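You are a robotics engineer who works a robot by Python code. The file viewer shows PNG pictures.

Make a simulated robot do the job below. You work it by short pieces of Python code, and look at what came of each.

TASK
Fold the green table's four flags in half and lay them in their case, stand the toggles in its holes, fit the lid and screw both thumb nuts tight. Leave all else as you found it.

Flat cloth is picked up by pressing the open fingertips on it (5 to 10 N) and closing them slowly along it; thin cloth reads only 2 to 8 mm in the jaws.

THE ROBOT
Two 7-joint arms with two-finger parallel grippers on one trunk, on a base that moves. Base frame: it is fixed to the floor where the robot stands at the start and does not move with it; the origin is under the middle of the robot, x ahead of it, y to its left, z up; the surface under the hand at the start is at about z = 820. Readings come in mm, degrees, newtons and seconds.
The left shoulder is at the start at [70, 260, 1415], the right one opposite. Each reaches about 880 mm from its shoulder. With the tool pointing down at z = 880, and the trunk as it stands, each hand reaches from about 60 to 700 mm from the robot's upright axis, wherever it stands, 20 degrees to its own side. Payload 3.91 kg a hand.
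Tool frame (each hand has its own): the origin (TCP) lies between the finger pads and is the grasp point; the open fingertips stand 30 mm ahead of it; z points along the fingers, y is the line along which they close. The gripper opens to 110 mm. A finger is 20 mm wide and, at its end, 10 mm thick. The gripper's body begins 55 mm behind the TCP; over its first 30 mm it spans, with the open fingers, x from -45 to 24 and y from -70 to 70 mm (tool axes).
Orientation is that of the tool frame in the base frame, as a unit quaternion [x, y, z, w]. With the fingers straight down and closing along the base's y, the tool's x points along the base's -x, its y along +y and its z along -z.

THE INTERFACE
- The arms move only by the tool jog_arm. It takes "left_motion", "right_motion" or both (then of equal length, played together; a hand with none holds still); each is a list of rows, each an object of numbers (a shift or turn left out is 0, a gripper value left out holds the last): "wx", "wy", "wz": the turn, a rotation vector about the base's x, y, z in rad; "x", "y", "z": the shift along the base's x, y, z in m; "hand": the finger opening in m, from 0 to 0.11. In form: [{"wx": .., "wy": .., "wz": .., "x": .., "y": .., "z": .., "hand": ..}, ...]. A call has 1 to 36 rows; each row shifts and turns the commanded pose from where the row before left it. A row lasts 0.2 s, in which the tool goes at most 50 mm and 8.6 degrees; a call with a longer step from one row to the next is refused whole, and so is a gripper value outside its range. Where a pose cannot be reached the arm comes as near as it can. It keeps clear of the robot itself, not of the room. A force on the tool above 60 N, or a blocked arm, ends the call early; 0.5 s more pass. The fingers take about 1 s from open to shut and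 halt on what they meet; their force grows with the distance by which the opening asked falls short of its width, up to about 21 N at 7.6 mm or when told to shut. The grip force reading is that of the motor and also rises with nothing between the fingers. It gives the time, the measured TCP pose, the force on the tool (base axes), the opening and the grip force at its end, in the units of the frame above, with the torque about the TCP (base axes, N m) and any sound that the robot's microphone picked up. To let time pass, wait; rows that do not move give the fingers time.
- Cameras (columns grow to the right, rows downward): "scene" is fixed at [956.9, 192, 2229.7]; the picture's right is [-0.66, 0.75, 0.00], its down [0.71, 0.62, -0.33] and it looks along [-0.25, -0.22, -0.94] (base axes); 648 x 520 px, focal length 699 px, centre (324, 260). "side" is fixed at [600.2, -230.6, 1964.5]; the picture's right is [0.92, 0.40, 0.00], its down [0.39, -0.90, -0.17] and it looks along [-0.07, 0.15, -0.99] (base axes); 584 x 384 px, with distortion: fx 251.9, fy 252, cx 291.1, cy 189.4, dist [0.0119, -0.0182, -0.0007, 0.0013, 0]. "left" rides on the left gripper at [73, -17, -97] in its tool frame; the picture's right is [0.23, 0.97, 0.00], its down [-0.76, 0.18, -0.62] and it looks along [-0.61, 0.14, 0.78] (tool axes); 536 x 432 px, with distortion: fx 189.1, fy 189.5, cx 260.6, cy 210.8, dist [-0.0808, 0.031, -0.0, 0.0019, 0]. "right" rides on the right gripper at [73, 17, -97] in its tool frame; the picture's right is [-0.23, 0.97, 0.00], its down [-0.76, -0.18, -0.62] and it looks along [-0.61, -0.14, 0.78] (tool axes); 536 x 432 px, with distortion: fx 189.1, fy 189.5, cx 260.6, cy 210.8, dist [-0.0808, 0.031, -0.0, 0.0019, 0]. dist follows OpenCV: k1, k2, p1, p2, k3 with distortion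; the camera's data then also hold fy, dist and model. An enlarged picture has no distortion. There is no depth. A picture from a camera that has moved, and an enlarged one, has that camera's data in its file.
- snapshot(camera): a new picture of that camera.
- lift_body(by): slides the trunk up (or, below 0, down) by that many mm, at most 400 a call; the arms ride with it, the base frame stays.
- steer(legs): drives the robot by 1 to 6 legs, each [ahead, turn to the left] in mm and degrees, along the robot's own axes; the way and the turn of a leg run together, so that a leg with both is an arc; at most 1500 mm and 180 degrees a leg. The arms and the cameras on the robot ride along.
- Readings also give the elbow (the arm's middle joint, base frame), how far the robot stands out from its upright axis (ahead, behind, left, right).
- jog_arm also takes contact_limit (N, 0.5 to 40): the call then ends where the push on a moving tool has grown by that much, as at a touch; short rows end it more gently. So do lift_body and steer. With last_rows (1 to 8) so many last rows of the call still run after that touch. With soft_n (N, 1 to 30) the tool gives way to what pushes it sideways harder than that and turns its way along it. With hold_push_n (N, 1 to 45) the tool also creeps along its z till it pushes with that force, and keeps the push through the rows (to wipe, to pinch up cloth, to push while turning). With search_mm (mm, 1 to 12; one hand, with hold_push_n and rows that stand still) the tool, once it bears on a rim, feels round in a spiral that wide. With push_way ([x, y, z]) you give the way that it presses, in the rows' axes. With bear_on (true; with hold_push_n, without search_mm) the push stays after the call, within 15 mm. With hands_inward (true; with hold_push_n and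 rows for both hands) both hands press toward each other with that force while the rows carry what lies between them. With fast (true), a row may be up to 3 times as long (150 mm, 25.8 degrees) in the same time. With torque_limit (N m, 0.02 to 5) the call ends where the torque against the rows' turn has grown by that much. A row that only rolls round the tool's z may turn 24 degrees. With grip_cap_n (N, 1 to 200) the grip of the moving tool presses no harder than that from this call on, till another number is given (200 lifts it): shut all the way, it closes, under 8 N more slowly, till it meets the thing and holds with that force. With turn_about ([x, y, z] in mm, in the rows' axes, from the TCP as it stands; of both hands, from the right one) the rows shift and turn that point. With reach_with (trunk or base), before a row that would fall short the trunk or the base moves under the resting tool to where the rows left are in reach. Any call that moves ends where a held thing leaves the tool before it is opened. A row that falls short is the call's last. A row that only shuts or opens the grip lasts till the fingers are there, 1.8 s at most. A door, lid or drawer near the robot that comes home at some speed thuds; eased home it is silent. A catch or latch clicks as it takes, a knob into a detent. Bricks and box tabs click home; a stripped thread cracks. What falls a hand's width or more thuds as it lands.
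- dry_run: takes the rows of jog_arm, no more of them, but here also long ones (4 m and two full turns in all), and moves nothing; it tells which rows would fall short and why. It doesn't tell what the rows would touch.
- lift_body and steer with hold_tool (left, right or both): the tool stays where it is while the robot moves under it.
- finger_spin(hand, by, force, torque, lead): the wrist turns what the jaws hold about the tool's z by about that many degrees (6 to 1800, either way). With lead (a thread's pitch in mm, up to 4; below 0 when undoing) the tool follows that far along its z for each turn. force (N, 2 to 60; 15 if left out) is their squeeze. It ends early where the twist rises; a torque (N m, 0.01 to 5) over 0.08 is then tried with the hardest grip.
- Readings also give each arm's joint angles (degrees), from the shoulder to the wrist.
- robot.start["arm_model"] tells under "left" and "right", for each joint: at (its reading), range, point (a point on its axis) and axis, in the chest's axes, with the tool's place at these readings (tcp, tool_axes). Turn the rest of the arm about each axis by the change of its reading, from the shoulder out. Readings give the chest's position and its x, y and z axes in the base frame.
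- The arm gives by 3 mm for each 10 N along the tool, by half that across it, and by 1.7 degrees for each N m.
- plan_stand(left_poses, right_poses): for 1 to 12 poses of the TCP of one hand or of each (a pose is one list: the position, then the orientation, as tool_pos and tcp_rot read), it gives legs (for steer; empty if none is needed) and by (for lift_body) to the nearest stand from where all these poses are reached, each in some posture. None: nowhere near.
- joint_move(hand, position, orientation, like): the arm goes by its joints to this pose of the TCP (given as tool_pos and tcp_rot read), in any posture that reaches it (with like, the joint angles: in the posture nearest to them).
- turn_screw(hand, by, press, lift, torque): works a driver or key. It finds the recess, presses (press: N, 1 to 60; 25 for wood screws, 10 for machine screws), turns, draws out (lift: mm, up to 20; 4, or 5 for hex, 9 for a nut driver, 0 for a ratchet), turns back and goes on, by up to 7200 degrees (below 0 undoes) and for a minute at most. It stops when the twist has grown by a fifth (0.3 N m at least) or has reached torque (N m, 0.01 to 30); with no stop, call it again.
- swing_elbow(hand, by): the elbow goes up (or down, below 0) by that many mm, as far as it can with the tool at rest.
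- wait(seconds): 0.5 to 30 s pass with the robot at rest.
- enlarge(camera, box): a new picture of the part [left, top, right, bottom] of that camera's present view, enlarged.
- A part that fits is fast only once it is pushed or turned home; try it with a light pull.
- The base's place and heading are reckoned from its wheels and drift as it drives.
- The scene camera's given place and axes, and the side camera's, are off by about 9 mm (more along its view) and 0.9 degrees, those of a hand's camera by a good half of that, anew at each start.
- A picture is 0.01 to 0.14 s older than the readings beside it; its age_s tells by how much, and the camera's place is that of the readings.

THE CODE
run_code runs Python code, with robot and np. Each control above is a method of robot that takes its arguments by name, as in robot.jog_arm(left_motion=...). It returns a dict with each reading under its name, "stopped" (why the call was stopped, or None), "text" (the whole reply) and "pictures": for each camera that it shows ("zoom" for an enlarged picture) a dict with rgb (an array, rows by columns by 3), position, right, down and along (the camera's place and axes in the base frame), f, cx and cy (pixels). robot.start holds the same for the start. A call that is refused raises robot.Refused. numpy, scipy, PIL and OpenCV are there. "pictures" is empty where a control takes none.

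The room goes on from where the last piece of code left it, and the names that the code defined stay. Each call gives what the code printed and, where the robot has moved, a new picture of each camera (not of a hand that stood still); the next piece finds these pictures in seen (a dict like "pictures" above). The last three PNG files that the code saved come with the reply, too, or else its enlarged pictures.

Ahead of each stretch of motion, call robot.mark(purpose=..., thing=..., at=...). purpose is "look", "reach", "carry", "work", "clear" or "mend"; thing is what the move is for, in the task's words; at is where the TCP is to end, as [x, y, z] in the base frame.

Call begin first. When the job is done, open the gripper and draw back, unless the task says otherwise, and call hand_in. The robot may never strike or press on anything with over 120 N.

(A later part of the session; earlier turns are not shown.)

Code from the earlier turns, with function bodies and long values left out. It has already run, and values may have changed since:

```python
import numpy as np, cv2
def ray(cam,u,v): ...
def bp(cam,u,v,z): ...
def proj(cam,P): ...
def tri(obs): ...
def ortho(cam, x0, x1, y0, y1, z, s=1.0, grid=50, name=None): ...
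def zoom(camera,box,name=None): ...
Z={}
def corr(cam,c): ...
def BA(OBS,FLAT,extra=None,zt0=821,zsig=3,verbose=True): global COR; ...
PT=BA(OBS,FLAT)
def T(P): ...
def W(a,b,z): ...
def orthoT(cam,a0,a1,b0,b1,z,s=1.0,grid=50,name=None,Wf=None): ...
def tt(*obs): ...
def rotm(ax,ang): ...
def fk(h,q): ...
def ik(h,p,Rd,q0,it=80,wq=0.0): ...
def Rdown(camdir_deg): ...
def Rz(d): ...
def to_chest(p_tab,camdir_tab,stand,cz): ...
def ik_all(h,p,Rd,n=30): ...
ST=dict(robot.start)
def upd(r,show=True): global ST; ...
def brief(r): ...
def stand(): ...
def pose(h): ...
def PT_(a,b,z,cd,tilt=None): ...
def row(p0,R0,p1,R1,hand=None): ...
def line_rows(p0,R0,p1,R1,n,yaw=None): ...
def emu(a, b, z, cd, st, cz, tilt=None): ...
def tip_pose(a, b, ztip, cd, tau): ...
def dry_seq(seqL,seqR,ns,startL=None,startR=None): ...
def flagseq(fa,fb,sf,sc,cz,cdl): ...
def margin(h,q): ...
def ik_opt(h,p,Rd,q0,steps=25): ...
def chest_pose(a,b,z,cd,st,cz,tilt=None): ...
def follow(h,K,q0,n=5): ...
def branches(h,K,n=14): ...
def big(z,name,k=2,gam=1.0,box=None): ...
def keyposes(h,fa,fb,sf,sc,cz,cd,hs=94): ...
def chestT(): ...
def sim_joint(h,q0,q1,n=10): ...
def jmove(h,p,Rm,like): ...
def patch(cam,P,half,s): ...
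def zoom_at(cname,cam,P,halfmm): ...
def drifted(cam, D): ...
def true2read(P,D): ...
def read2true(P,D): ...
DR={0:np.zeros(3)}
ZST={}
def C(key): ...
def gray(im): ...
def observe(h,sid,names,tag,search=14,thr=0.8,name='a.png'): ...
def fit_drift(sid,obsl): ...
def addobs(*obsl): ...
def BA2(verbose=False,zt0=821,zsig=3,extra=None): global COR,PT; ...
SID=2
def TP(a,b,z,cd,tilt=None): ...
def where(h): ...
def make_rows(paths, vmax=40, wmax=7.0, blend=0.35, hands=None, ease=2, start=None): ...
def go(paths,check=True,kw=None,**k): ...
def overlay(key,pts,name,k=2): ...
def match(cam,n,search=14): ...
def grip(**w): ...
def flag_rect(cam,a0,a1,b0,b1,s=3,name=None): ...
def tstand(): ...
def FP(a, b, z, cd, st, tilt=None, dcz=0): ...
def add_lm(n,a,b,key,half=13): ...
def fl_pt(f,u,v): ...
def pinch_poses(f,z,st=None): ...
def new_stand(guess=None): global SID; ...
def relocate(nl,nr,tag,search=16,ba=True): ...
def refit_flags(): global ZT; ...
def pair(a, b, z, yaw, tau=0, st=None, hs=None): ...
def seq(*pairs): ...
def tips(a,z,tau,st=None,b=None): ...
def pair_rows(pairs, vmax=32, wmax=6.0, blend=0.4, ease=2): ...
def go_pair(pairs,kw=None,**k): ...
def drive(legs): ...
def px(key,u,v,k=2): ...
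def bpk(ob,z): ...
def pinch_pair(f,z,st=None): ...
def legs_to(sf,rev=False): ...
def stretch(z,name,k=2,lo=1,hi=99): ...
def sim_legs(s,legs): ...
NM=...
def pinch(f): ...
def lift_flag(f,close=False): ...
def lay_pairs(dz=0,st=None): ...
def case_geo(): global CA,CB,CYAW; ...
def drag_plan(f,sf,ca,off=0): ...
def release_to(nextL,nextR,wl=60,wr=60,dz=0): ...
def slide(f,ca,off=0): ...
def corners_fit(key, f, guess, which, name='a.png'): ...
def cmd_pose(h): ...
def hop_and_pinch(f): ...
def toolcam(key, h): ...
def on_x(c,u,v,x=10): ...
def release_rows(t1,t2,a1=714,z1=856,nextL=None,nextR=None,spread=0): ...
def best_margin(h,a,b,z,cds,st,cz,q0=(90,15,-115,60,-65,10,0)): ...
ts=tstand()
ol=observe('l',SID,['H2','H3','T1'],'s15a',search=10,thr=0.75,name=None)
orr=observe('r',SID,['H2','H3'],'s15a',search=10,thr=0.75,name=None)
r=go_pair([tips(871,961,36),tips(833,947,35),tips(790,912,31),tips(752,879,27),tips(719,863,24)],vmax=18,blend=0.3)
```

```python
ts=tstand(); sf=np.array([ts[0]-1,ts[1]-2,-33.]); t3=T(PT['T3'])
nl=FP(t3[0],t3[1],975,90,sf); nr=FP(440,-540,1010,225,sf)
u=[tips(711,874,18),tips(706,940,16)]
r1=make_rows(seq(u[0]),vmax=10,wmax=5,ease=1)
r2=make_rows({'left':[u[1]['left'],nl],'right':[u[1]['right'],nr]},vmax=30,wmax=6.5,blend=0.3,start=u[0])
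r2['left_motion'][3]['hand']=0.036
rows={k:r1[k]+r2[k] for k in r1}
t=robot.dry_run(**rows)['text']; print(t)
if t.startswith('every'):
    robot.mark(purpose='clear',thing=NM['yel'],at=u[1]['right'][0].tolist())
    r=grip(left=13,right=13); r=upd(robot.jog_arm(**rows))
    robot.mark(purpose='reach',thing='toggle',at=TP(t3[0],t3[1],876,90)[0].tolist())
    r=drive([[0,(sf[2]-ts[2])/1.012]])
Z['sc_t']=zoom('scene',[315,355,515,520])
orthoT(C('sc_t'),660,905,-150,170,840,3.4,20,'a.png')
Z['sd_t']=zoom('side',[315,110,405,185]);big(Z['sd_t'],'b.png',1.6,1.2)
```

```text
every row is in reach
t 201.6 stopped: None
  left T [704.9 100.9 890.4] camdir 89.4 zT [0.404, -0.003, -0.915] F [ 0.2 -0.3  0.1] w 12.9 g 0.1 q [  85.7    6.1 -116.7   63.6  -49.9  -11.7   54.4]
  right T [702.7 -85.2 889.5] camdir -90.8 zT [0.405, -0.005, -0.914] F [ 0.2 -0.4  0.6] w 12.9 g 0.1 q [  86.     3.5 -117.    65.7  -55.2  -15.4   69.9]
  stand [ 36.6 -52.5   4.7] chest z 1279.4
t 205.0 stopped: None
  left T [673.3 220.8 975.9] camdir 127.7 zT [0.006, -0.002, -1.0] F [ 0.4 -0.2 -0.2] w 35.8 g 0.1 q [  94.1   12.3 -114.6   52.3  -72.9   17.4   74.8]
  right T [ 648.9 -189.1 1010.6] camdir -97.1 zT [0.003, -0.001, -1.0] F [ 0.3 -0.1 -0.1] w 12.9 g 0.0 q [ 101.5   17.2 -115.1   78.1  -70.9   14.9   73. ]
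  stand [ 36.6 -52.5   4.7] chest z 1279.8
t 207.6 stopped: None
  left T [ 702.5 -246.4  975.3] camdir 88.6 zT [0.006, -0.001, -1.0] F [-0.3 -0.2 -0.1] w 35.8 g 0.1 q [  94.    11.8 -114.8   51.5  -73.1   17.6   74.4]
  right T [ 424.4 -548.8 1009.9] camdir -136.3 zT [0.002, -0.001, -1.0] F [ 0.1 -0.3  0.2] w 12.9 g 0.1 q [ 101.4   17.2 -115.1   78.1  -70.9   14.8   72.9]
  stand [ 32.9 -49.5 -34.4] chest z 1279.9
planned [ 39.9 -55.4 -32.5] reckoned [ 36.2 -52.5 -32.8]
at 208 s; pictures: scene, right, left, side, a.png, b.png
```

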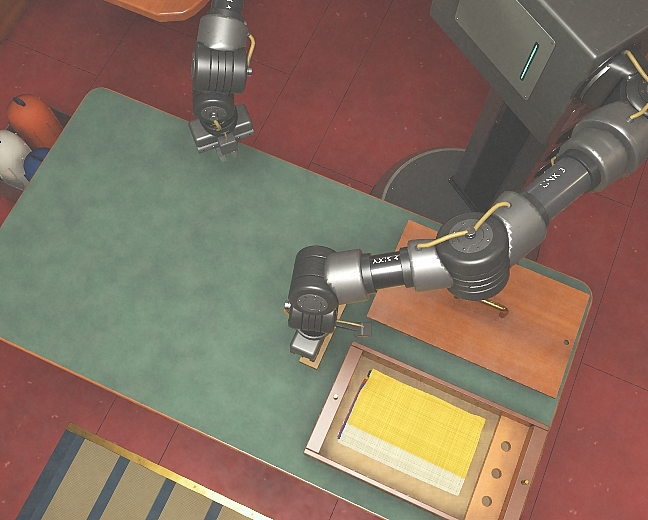

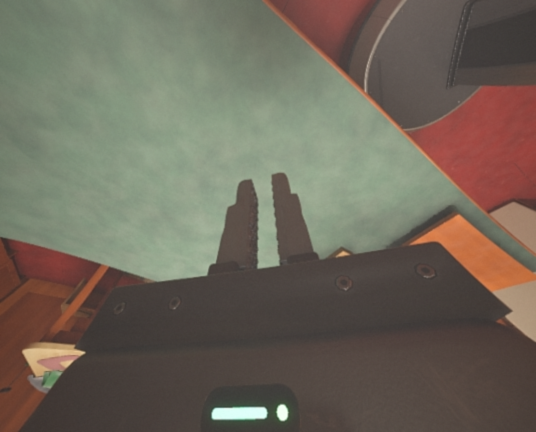

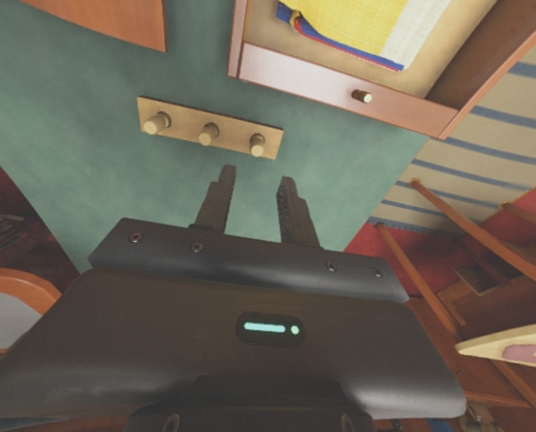

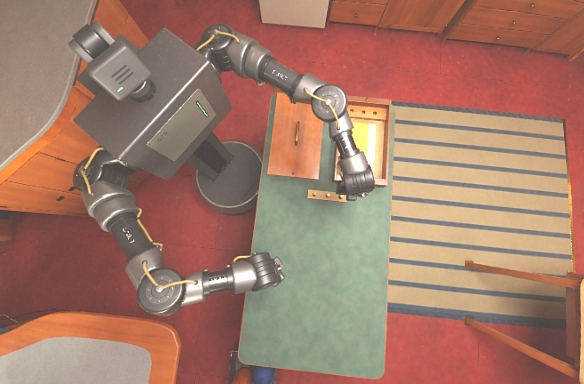

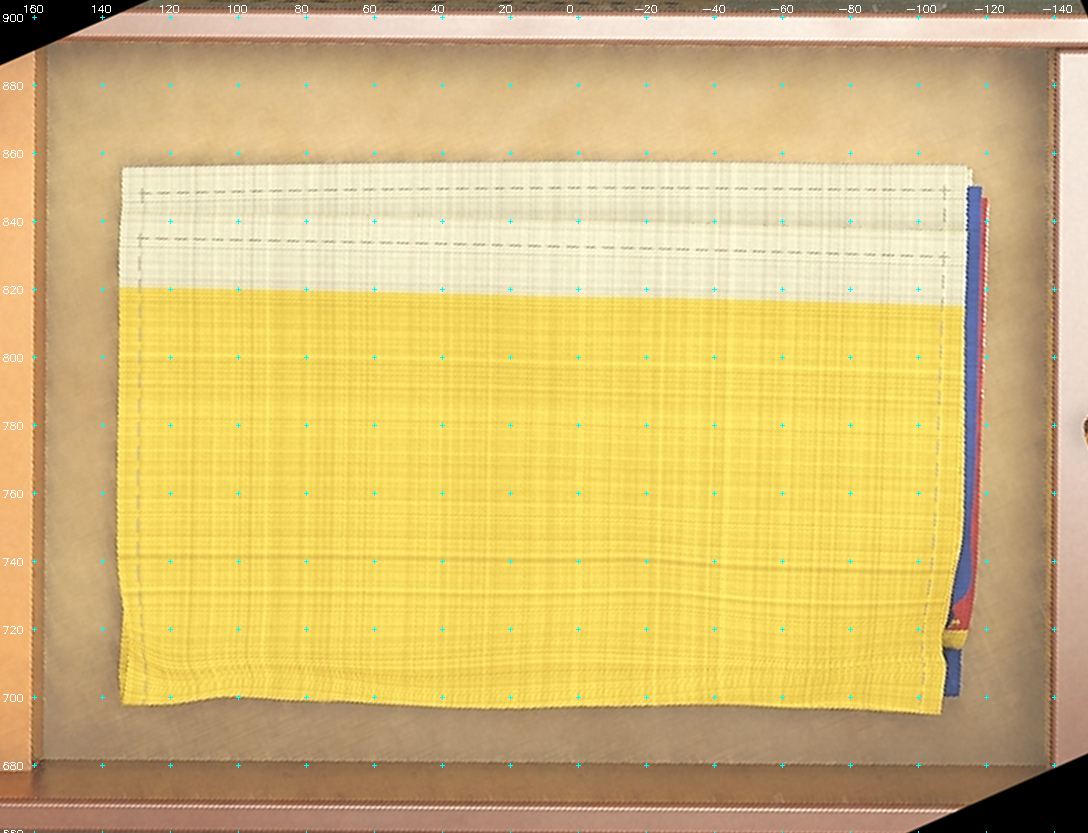

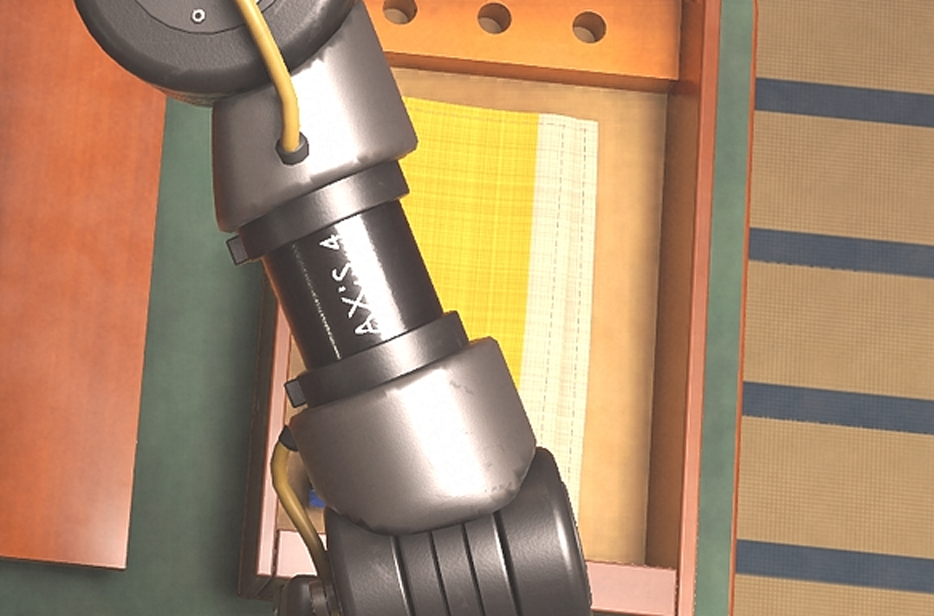

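```python
ol=observe('l',SID,['T1','T2','T3','rackNL','rackNR','rackFR'],'s16a',search=10,thr=0.78,name='c.png')
Z['l_16a']=zoom('left',[255,0,415,120]);ZST['l_16a']=SID;big(Z['l_16a'],'a.png',2,1.0)
Z['l_16f']=zoom('left',[195,125,315,225]);ZST['l_16f']=SID;big(Z['l_16f'],'b.png',2,0.7)
```

```text
T1 0.83 [ 0.2 -3. ] | T2 0.82 [ 0.2 -3. ] | T3 0.83 [ 0.5 -3.2] | rackNL 0.98 [ 0.2 -3. ] | rackNR 0.91 [ 0.5 -4. ] | rackFR 0.96 [ 0.5 -3.2] |
at 208 s; pictures: c.png, a.png, b.png
```

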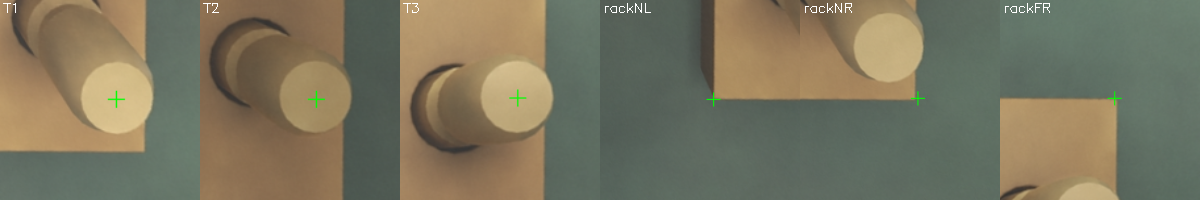

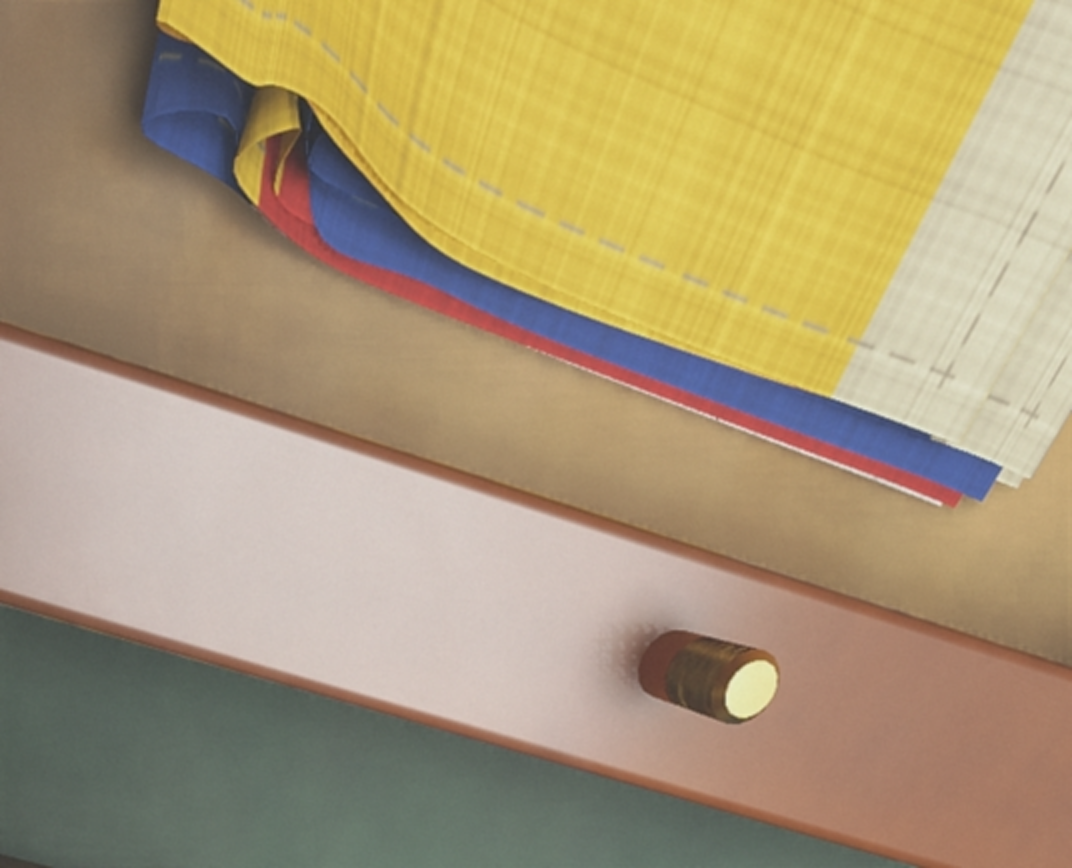

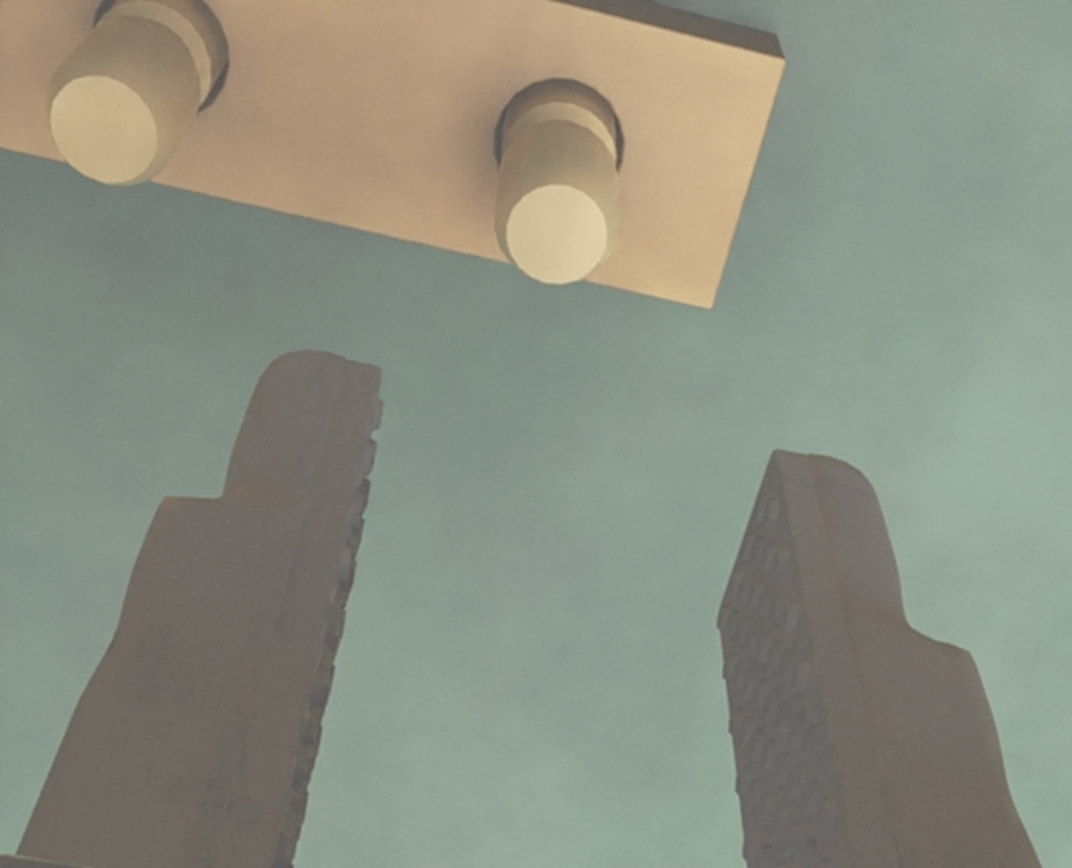

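```python
ol.pop('rackNR'); ol['studR']=px('l_16a',751,689)
fit_drift(SID,[ol]); addobs(ol); BA2(zt0=820.7,zsig=0.7,verbose=['studL','studR','H1','H2','H3','T1','T2','T3']); print(tstand(),where('left'))
c=toolcam('l_16f','left')
for u,v in((381,367),(775,449)): print(on_x(c,*px('l_16f',u,v)[1:]),ST['left_width'])
print(on_x(c,*px('l_16f',717,622)[1:],x=-10))
ysc=proj(C('sc_t'),W(695.3,-106.5,840)); print('yellow fold corner',tt(('sc_t',*ysc),px('l_16a',157,23)))
ysc=proj(C('sc_t'),W(713.5,-107.3,840)); print('yellow hump',tt(('sc_t',*ysc),px('l_16a',275,86)))
```

```text
drift [1.31, 13.41, 1.77] rms 0.20
[[-3.74, 0.81, -13.26, -0.05, 0.44, 0.3], [-1.8, 6.72, -13.0, -0.14, -0.06, 0.69], [2.84, 3.9, -9.93, -0.14, -0.21, 0.39], [-3.35, -2.56, 4.38, 0.01, -0.0, 0.39]] zt 821.3 {0: [0.0, 0.0, 0.0], 2: [2.46, -7.18, -1.04], 3: [1.22, 7.75, 0.92], 4: [3.09, -9.41, -1.1], 5: [-31.87, 251.94, 28173.11], 6: [0.31, 19.8, 2.32], 7: [8.49, 11.13, 1.82], 8: [5.57, -2.21, -0.08], 9: [6.56, -1.91, -0.13], 10: [3.12, 13.51, 1.58], 11: [6.19, -4.88, -0.74], 12: [1.41, 20.77, 2.47], 13: [10.08, 14.13, 2.06], 14: [2.49, 1.55, 0.21], 15: [3.8, 1.01, 0.36], 16: [1.32, 13.51, 1.74]} rms 0.50
worst [('batL_FL', 'l_case', np.float64(1.6)), ('T1', 'l_tog', np.float64(1.4)), ('lidFL', 'sd_mid', np.float64(1.3)), ('yelNL', 'r_s2b_yelNL', np.float64(1.2)), ('blueNL', 'r_tog', np.float64(1.2)), ('H3', 'r_s11a_H3', np.float64(1.2))]
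studL [788.  228.6 909.5]
studR [ 785.8 -150.8  909.7]
H1 [732.8 185.9 848.8]
H2 [787.6 185.5 849.3]
H3 [842.8 185.2 849.1]
T1 [ 590.3 -229.5  870.7]
T2 [ 650.1 -230.3  870.7]
T3 [ 710.1 -230.6  870.8]
[ 35.4 -50.5 -32.7] (array([ 710.7, -227. ,  975.3]), 90.3, [0.006, -0.001, -1.0])
[ 10.  -18.8  28. ] 35.8
[10.  18.6 27.9] 35.8
[-10.   18.5  27.6]
yellow fold corner (array([ 700.1, -106.3,  864.1]), array([0.1, 0.1]))
yellow hump (array([ 716.5, -106.8,  857.2]), array([0.4, 0.4]))
at 208 s; pictures: none, as the robot has not moved
```

```python
def take_toggle(n,via=None):
    t=T(PT[n]); robot.mark(purpose='reach',thing='toggle',at=TP(t[0],t[1],876,90)[0].tolist())
    r=go({'left':(via or [])+[TP(t[0],t[1],876,90)]},vmax=38 if via else 26,blend=0.3)
    if not r: return None
    r=grip(left=0); print('grip at',where('left')); return r
def carry_toggle(n,hn,zend=916):
    t=T(PT[n]); hh=T(PT[hn]); robot.mark(purpose='carry',thing='toggle',at=TP(hh[0],hh[1],885,90)[0].tolist())
    return go({'left':[TP(t[0],t[1],985,90),TP(hh[0],hh[1]-25,985,90),TP(hh[0],hh[1],950,90),TP(hh[0],hh[1],zend,90)]},vmax=38,blend=0.28,ease=3)
r=take_toggle('T3')
if r and 12<ST['left_width']<20:
    Z['l_g']=zoom('left',[215,125,305,215]);ZST['l_g']=SID;big(Z['l_g'],'a.png',1.5,0.7)
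    r=carry_toggle('T3','H3')
    Z['l_t']=zoom('left',[190,100,330,220]);ZST['l_t']=SID;big(Z['l_t'],'b.png',2,0.7)
```

```text
t 209.2 stopped: None
  left T [ 701.8 -249.8  876. ] camdir 88.1 zT [0.002, 0.001, -1.0] F [-0.1 -0.2 -0.1] w 35.8 g 0.2 q [  83.3    6.4 -118.8   38.   -65.7   18.2   69.7]
  right T [ 424.8 -548.5 1010. ] camdir -136.2 zT [0.003, -0.003, -1.0] F [ 0.2 -0.2  0.3] w 12.9 g 0.1 q [ 101.4   17.2 -115.1   78.1  -70.9   14.8   72.9]
  stand [ 32.9 -49.5 -34.4] chest z 1279.9
  true left (array([ 710. , -230.4,  876. ]), 89.8, [0.002, 0.001, -1.0]) err [-0.1  0.2  0. ]
t 210.0 stopped: None
  left T [ 702.  -249.4  875.7] camdir 88.1 zT [0.002, 0.001, -1.0] F [-0.2 -0.2  0.2] w 16.0 g 21.2 q [  83.3    6.4 -118.8   37.9  -65.6   18.2   69.6]
  right T [ 424.9 -547.9 1010.1] camdir -136.2 zT [0.001, -0.004, -1.0] F [ 0.2 -0.2  0.3] w 12.9 g 0.0 q [ 101.4   17.2 -115.1   78.1  -70.9   14.8   72.9]
  stand [ 32.9 -49.5 -34.4] chest z 1279.9
grip at (array([ 710.2, -230.1,  875.7]), 89.8, [0.002, 0.001, -1.0])
t 214.2 stopped: None
  left T [847.8 162.6 916.2] camdir 88.6 zT [-0.006, -0.002, -1.0] F [-0.4 -0.2  0.2] w 16.0 g 21.3 q [  88.9   46.2 -129.3   38.   -62.2   30.2   32.5]
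  right T [ 425.1 -548.1 1010.1] camdir -136.2 zT [0.001, -0.004, -1.0] F [-0.2  0.2 -0.1] w 12.9 g 0.0 q [ 101.7   17.3 -115.    78.2  -71.1   15.    73. ]
  stand [ 32.9 -49.5 -34.4] chest z 1277.3
  true left (array([843.4, 186.2, 916.2]), 90.3, [-0.006, -0.002, -1.0]) err [0.3 1.2 0.2]
at 214 s; pictures: scene, left, side, a.png, b.png
```

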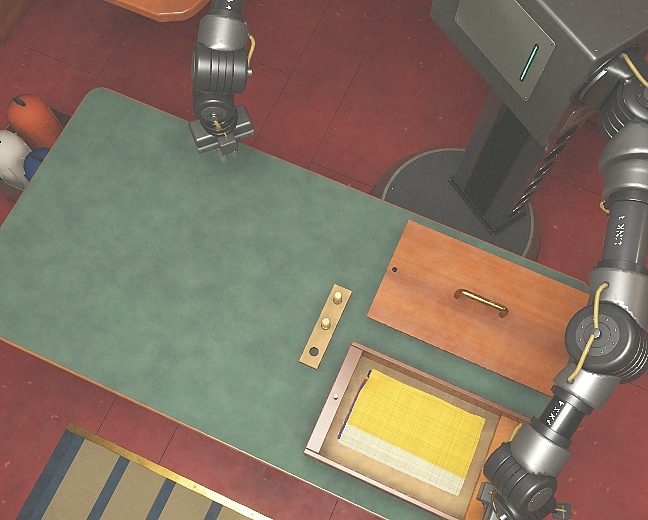

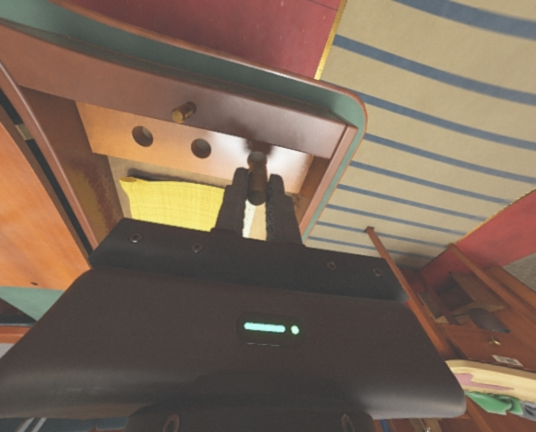

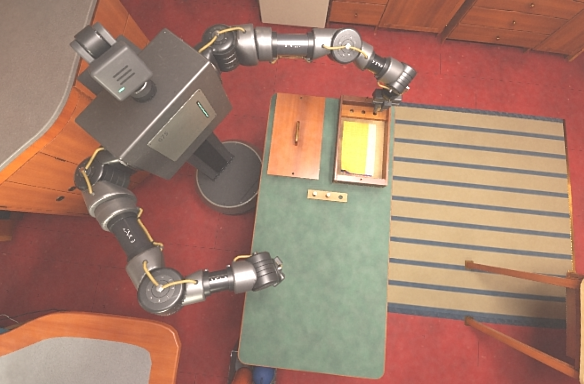

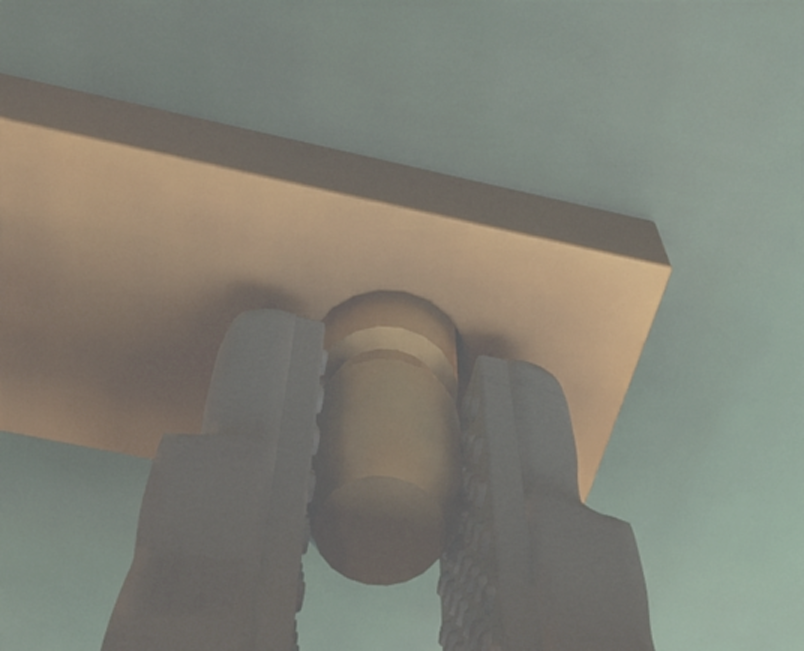

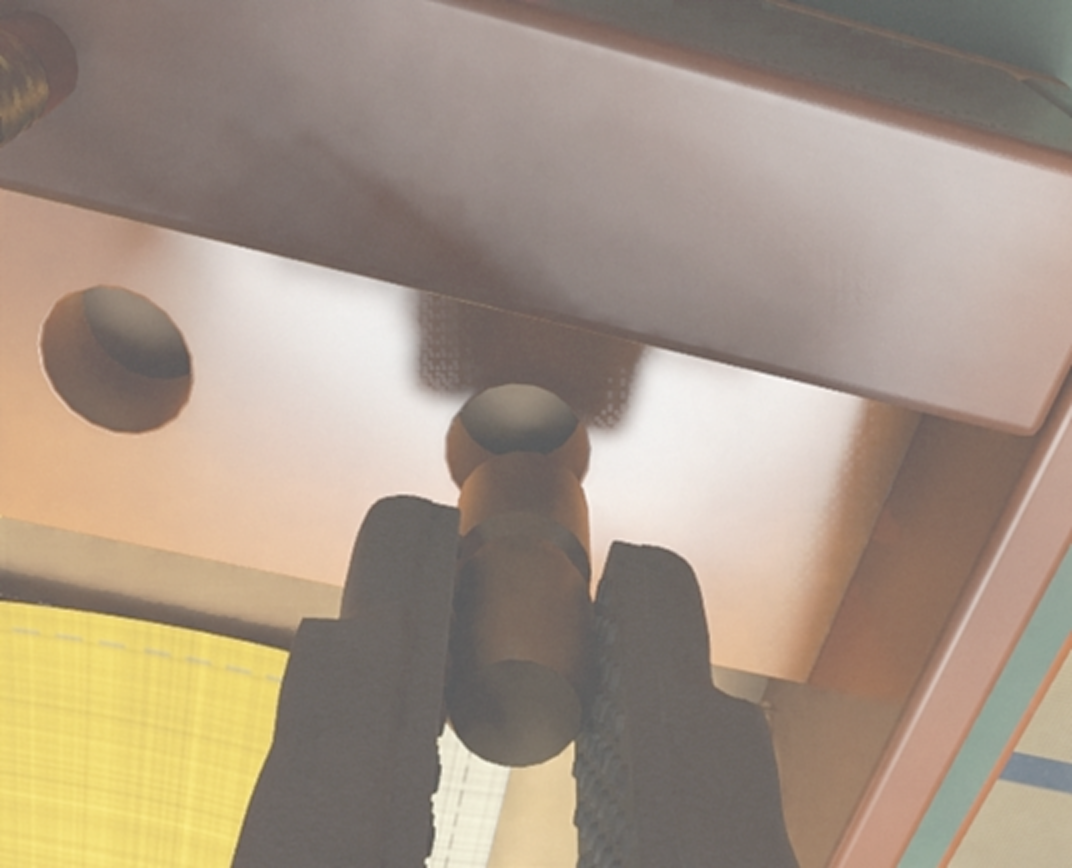

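```python
ol=observe('l',SID,['H1','H2'],'s16b',search=5,thr=0.7,name=None)
print('H3',bpk(px('l_t',517.5,456),849),'H2',bpk(px('l_t',116,359),849),'toggle top',bpk(px('l_t',514,712),916.2-5),where('left'))
Z['l_16b']=zoom('left',[150,80,230,145]);ZST['l_16b']=SID;big(Z['l_16b'],'a.png',2,0.7)
```

```text
H1 0.91 [-0.8  1.2] | H2 0.88 [-0.8  1.5] | 
H3 [842.  186.1 849. ] H2 [786.8 187.3 849. ] toggle top [842.7 186.1 911.2] (array([843.4, 186.2, 916.2]), 90.3, [-0.006, -0.002, -1.0])
at 214 s; pictures: a.png
```

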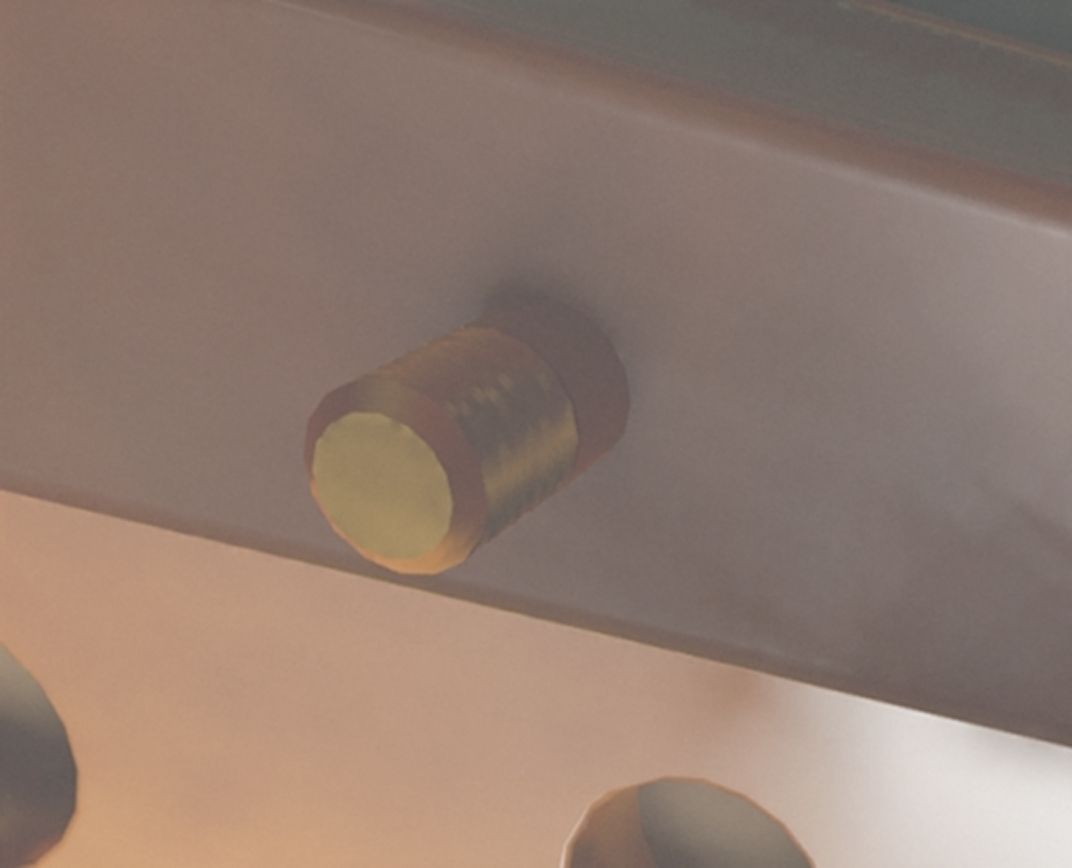

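```python
STUD_OBS={'studL':[px('l_16b',383,486)]}
def seat(dab=(0,0),zmin=881):
    p=where('left')[0]; d=Rz(-DR[SID][2])@W(dab[0],dab[1],0)/1000; n=int(np.ceil((p[2]-zmin)/4.5))
    rows=[{'z':-(p[2]-zmin)/n/1000} for i in range(n)]; rows[0].update(x=float(d[0]),y=float(d[1]))
    r=upd(robot.jog_arm(left_motion=rows,contact_limit=3)); print(where('left')); return r
r=seat((-0.6,0.2))
Z['l_t']=zoom('left',[190,100,330,220]);ZST['l_t']=SID;big(Z['l_t'],'b.png',1.5,0.7)
```

```text
t 216.6 stopped: stopped in row 8 (left hand): the force on the tool changed by as much as was asked; the commanded pose now lies on the row's line, as far along as the tool got
  left T [847.  161.9 883.5] camdir 88.6 zT [-0.006, -0.002, -1.0] F [-0.4 -0.6  0.4] w 16.0 g 21.2 q [  83.7   44.1 -129.2   33.4  -58.6   32.3   33.1]
  right T [ 424.7 -548.  1010.1] camdir -136.2 zT [0.001, -0.004, -1.0] F [-0.2 -0.2  0. ] w 12.9 g 0.0 q [ 101.7   17.3 -115.    78.2  -71.1   15.    72.9]
  stand [ 32.9 -49.5 -34.4] chest z 1277.2
(array([842.6, 185.5, 883.5]), 90.3, [-0.006, -0.002, -1.0])
at 217 s; pictures: scene, left, side, b.png
```

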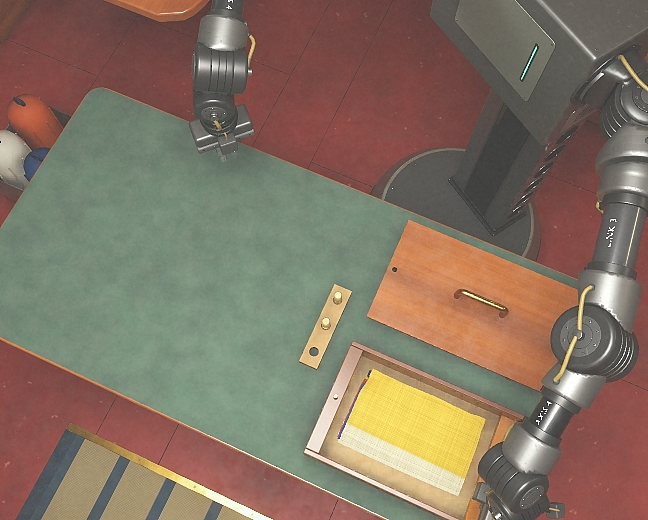

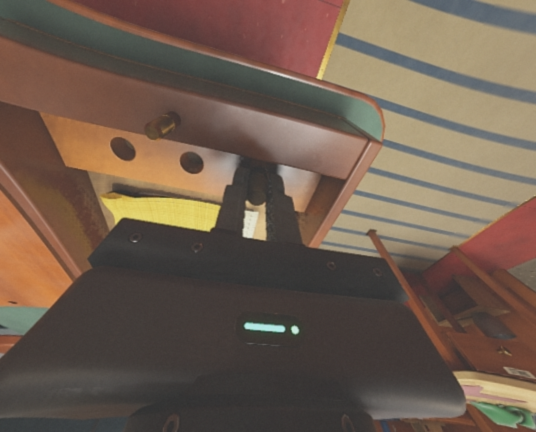

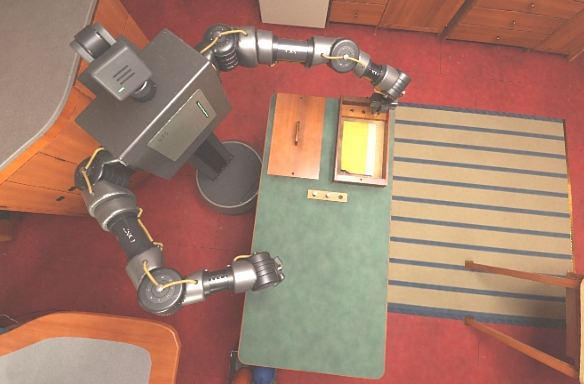

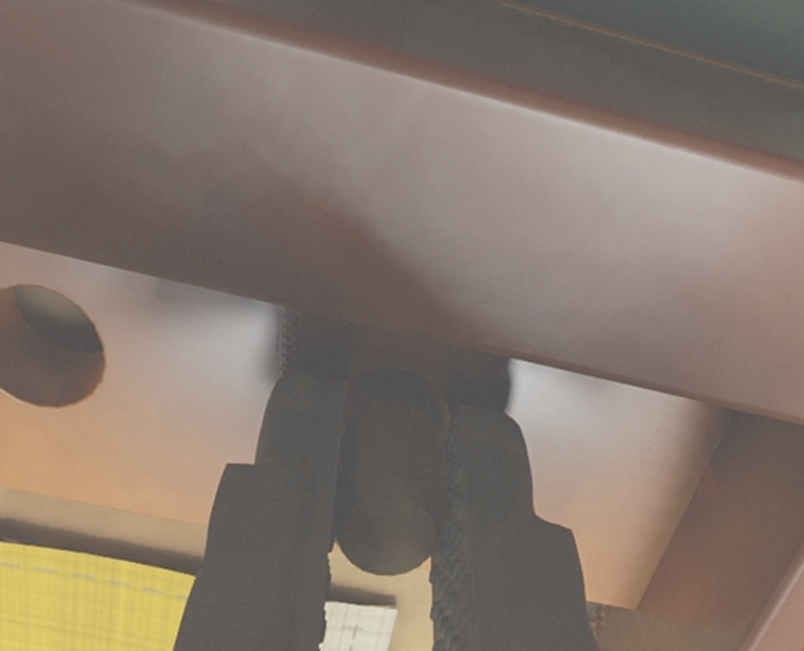

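```python
Z['l_16c']=zoom('left',[125,90,205,155]);ZST['l_16c']=SID;big(Z['l_16c'],'a.png',2,0.7)
def next_toggle(n,hn,prev):
    hp=T(PT[prev]); t=T(PT[n])
    robot.mark(purpose='clear',thing='toggle',at=TP(hp[0],hp[1],950,90)[0].tolist())
    grip(left=34)
    r=take_toggle(n,via=[TP(hp[0],hp[1],965,90),TP(t[0],t[1],965,90)])
    if r and 14<ST['left_width']<18: return carry_toggle(n,hn)
r=next_toggle('T2','H2','H3')
Z['l_t']=zoom('left',[170,90,350,220]);ZST['l_t']=SID;big(Z['l_t'],'b.png',2,0.7)
hh=PT['H2']+W(-0.8,1.4,0); g=np.linspace(0,2*np.pi,16,endpoint=False)
overlay('l_t',[(hh+W(10*np.cos(a),10*np.sin(a),0),(0,255,0)) for a in g]+[(read2true(pose('left')[0]+pose('left')[1]@[0,0,5],DR[SID]),(255,0,255))],'b.png')
```

```text
t 217.3 stopped: None
  left T [847.2 162.  883.2] camdir 88.6 zT [-0.006, -0.002, -1.0] F [-0.4 -0.4  0.1] w 33.9 g 0.1 q [  83.6   44.  -129.3   33.3  -58.5   32.4   33. ]
  right T [ 425.  -548.  1010.2] camdir -136.2 zT [0.001, -0.004, -1.0] F [-0.2 -0.3  0.1] w 12.9 g 0.0 q [ 101.7   17.3 -115.    78.2  -71.1   15.    72.9]
  stand [ 32.9 -49.5 -34.4] chest z 1277.3
t 221.3 stopped: None
  left T [ 641.8 -248.4  876.3] camdir 88.1 zT [0.003, 0.002, -1.0] F [-0.1 -0.3  0.1] w 33.9 g 0.1 q [  85.5   13.  -113.8   63.   -65.8    6.8   84.9]
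  right T [ 424.7 -548.4 1010. ] camdir -136.2 zT [0.003, -0.003, -1.0] F [-0.2 -0.2  0.3] w 12.9 g 0.0 q [ 101.8   17.3 -115.    78.2  -71.2   15.1   73. ]
  stand [ 32.9 -49.5 -34.4] chest z 1275.9
  true left (array([ 650.1, -230.9,  876.3]), 89.8, [0.003, 0.002, -1.0]) err [ 0.1 -0.5  0.3]
t 222.1 stopped: None
  left T [ 641.8 -247.7  876.9] camdir 88.1 zT [0.003, 0.002, -1.0] F [-0.4 -0.1  1.3] w 16.0 g 21.7 q [  85.6   13.1 -113.8   63.1  -65.9    6.8   84.9]
  right T [ 424.7 -548.  1010.2] camdir -136.2 zT [0.001, -0.004, -1.0] F [-0.  -0.1  0.4] w 12.9 g 0.1 q [ 101.8   17.3 -115.    78.2  -71.2   15.1   73. ]
  stand [ 32.9 -49.5 -34.4] chest z 1275.9
grip at (array([ 650.1, -230.1,  876.9]), 89.8, [0.003, 0.002, -1.0])
t 226.4 stopped: None
  left T [791.9 163.1 915.3] camdir 88.1 zT [0.003, 0.002, -1.0] F [-0.5 -0.5  0.3] w 16.0 g 21.2 q [  93.4   59.  -121.8   66.1  -63.8   12.7   42. ]
  right T [ 424.9 -547.9 1010.1] camdir -136.2 zT [0.001, -0.004, -1.0] F [ 0.1 -0.2  0.3] w 12.9 g 0.0 q [ 101.7   17.3 -115.    78.2  -71.1   15.    73. ]
  stand [ 32.9 -49.5 -34.4] chest z 1277.2
  true left (array([787.5, 185. , 915.3]), 89.8, [0.003, 0.002, -1.0]) err [ 0.  -0.5 -0.7]
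at 226 s; pictures: scene, left, side, a.png, b.png
```

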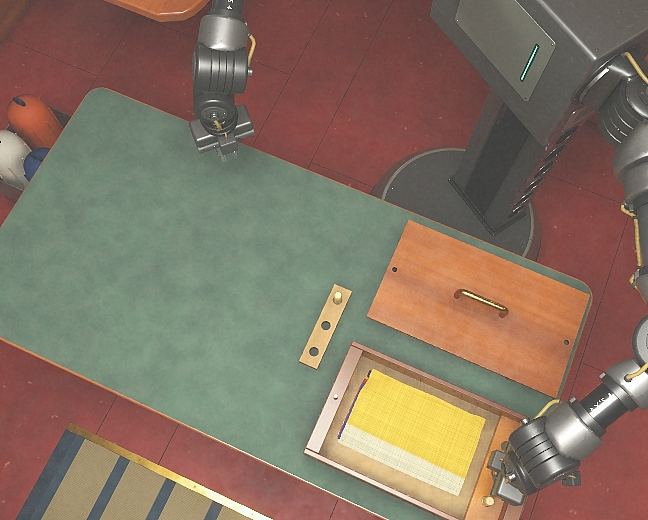

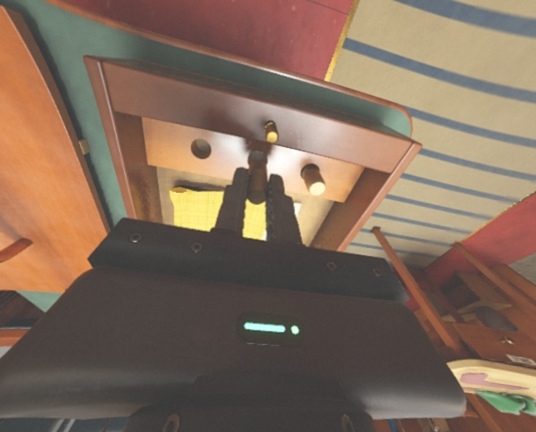

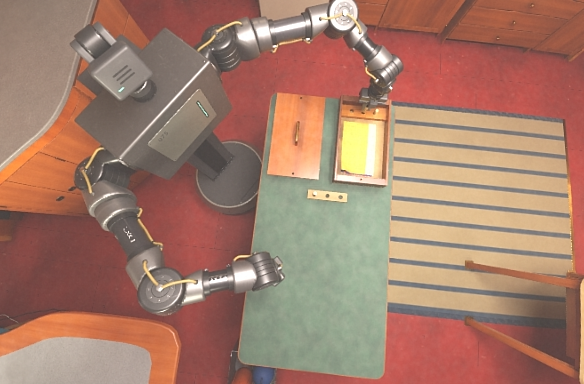

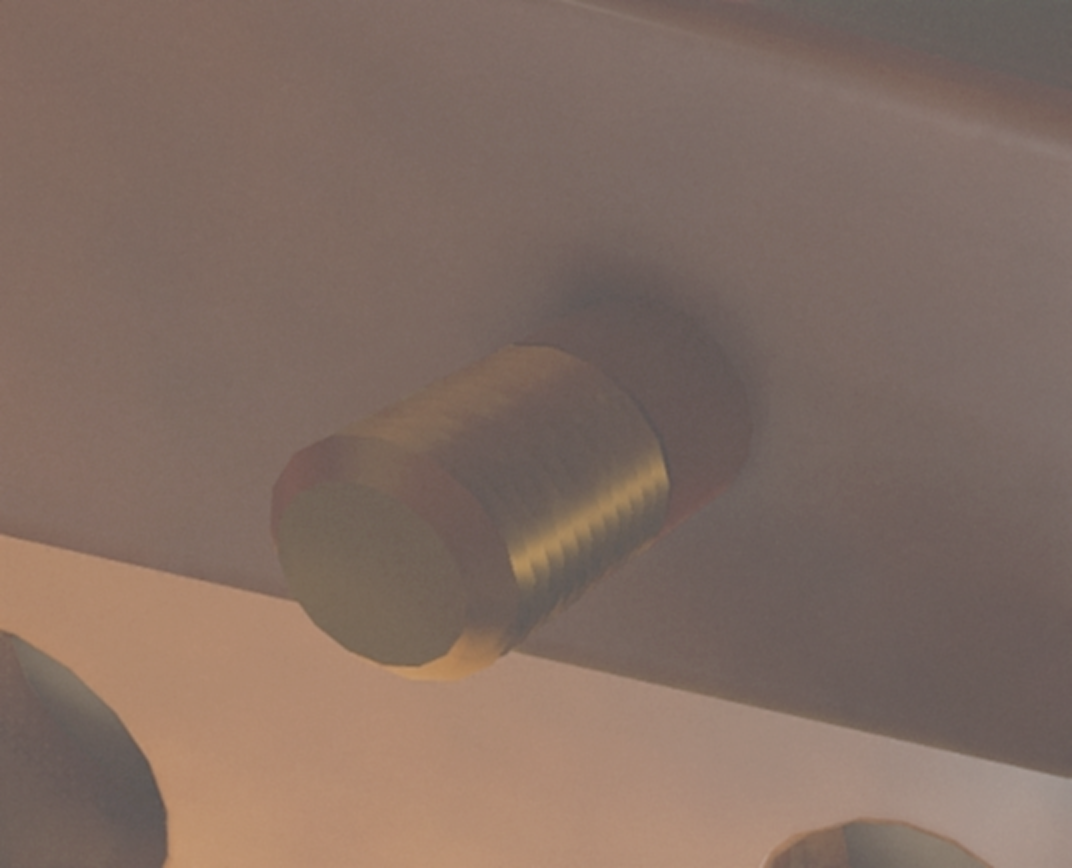

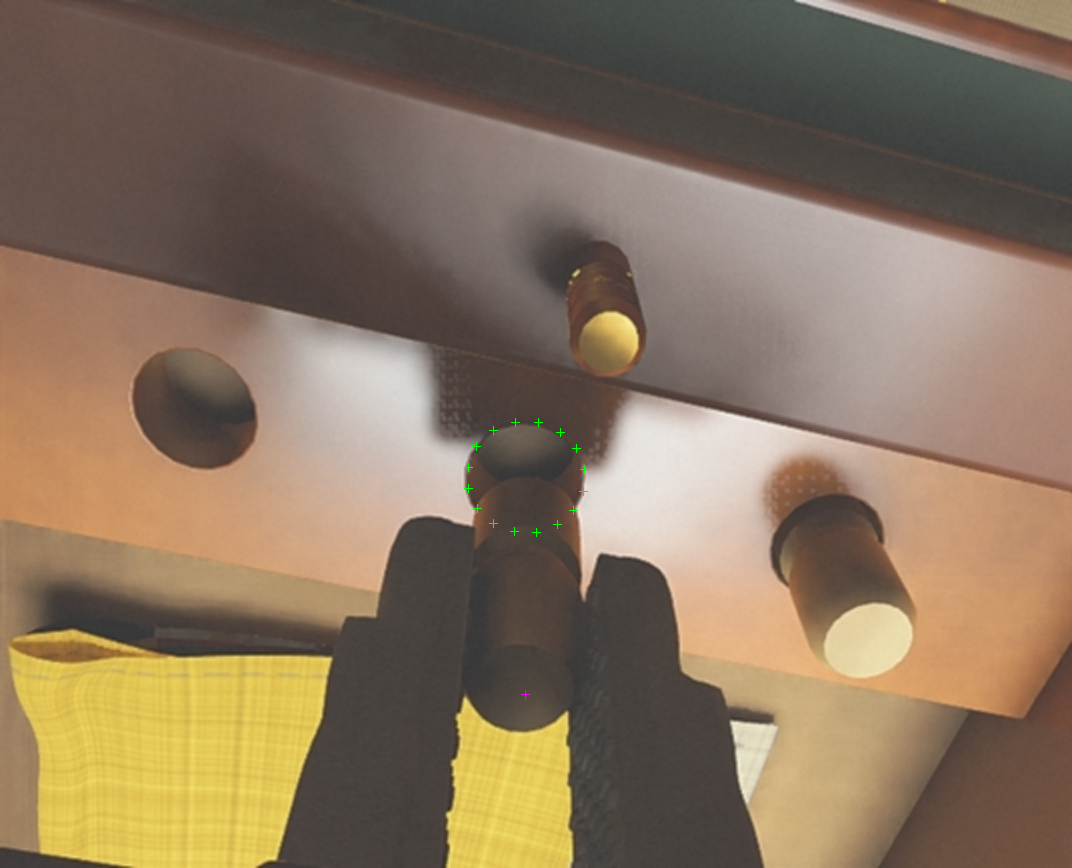

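```python
Z['l_16d']=Z['l_t'];ZST['l_16d']=SID
STUD_OBS['studL']+= [px('l_16c',371,573),px('l_16d',609,342)]
r=seat((-0.6,0.9))
if abs(where('left')[0][2]-884.5)<2.5:
    r=next_toggle('T1','H1','H2')
    Z['l_16e']=zoom('left',[190,90,370,220]);ZST['l_16e']=SID
    hh=PT['H1']+W(-1,1.1,0)
    overlay('l_16e',[(hh+W(10*np.cos(a),10*np.sin(a),0),(0,255,0)) for a in g]+[(read2true(pose('left')[0]+pose('left')[1]@[0,0,5],DR[SID]),(255,0,255))],'b.png')
```

```text
t 228.8 stopped: stopped in row 8 (left hand): the force on the tool changed by as much as was asked; the commanded pose now lies on the row's line, as far along as the tool got
  left T [791.5 164.3 884.7] camdir 88.1 zT [0.003, 0.002, -1.0] F [-0.3  0.2  0.1] w 16.0 g 21.3 q [  88.6   57.8 -121.2   63.5  -60.1   12.9   41.8]
  right T [ 425. -548. 1010.] camdir -136.2 zT [0.001, -0.004, -1.0] F [-0.1 -0.5  0.2] w 12.9 g 0.1 q [ 101.7   17.3 -115.    78.2  -71.1   15.    72.9]
  stand [ 32.9 -49.5 -34.4] chest z 1277.2
(array([787.1, 186.2, 884.7]), 89.8, [0.003, 0.002, -1.0])
t 229.3 stopped: None
  left T [791.5 164.4 884.4] camdir 88.1 zT [0.003, 0.002, -1.0] F [-0.6 -0.2  0.2] w 33.9 g 0.1 q [  88.6   57.8 -121.2   63.4  -60.1   12.9   41.8]
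  right T [ 425.  -547.9 1010.2] camdir -136.2 zT [0.001, -0.004, -1.0] F [ 0.  -0.3  0.3] w 12.9 g 0.0 q [ 101.7   17.3 -115.    78.2  -71.1   15.    72.9]
  stand [ 32.9 -49.5 -34.4] chest z 1277.2
t 233.6 stopped: None
  left T [ 581.8 -244.7  876. ] camdir 88.6 zT [-0.003, -0.002, -1.0] F [-0.1 -0.2  0. ] w 33.9 g 0.1 q [  86.2   14.7 -113.3   78.6  -65.4    1.3   97.8]
  right T [ 425.  -547.9 1010.2] camdir -136.2 zT [0.001, -0.004, -1.0] F [ 0.  -0.2  0.1] w 12.9 g 0.0 q [ 101.8   17.3 -115.    78.2  -71.2   15.1   73. ]
  stand [ 32.9 -49.5 -34.4] chest z 1276.3
  true left (array([ 589.9, -229. ,  876. ]), 90.3, [-0.003, -0.002, -1.0]) err [-0.5  0.5  0. ]
t 234.3 stopped: None
  left T [ 581.9 -244.9  875.9] camdir 88.6 zT [-0.003, -0.002, -1.0] F [ 0.  -0.6  0.3] w 16.0 g 21.7 q [  86.2   14.7 -113.3   78.5  -65.3    1.3   97.7]
  right T [ 424.8 -548.1 1010.1] camdir -136.2 zT [0.001, -0.004, -1.0] F [ 0.1 -0.2  0.1] w 12.9 g 0.0 q [ 101.8   17.3 -115.    78.2  -71.2   15.1   73. ]
  stand [ 32.9 -49.5 -34.4] chest z 1276.3
grip at (array([ 590.1, -229.2,  875.9]), 90.3, [-0.003, -0.002, -1.0])
t 238.6 stopped: None
  left T [737.1 165.2 916.4] camdir 88.1 zT [0.004, -0.002, -1.0] F [-0.4 -0.5  0.1] w 16.0 g 21.1 q [  97.9   66.3 -124.4   84.4  -63.     5.6   50.9]
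  right T [ 425.  -547.9 1010.2] camdir -136.2 zT [0.001, -0.004, -1.0] F [-0.1 -0.4  0.1] w 12.9 g 0.1 q [ 101.6   17.3 -115.    78.2  -71.    15.    72.9]
  stand [ 32.9 -49.5 -34.4] chest z 1278.1
  true left (array([732.7, 185.4, 916.4]), 89.8, [0.004, -0.002, -1.0]) err [-0.  -0.5  0.4]
at 239 s; pictures: scene, left, side, b.png
```

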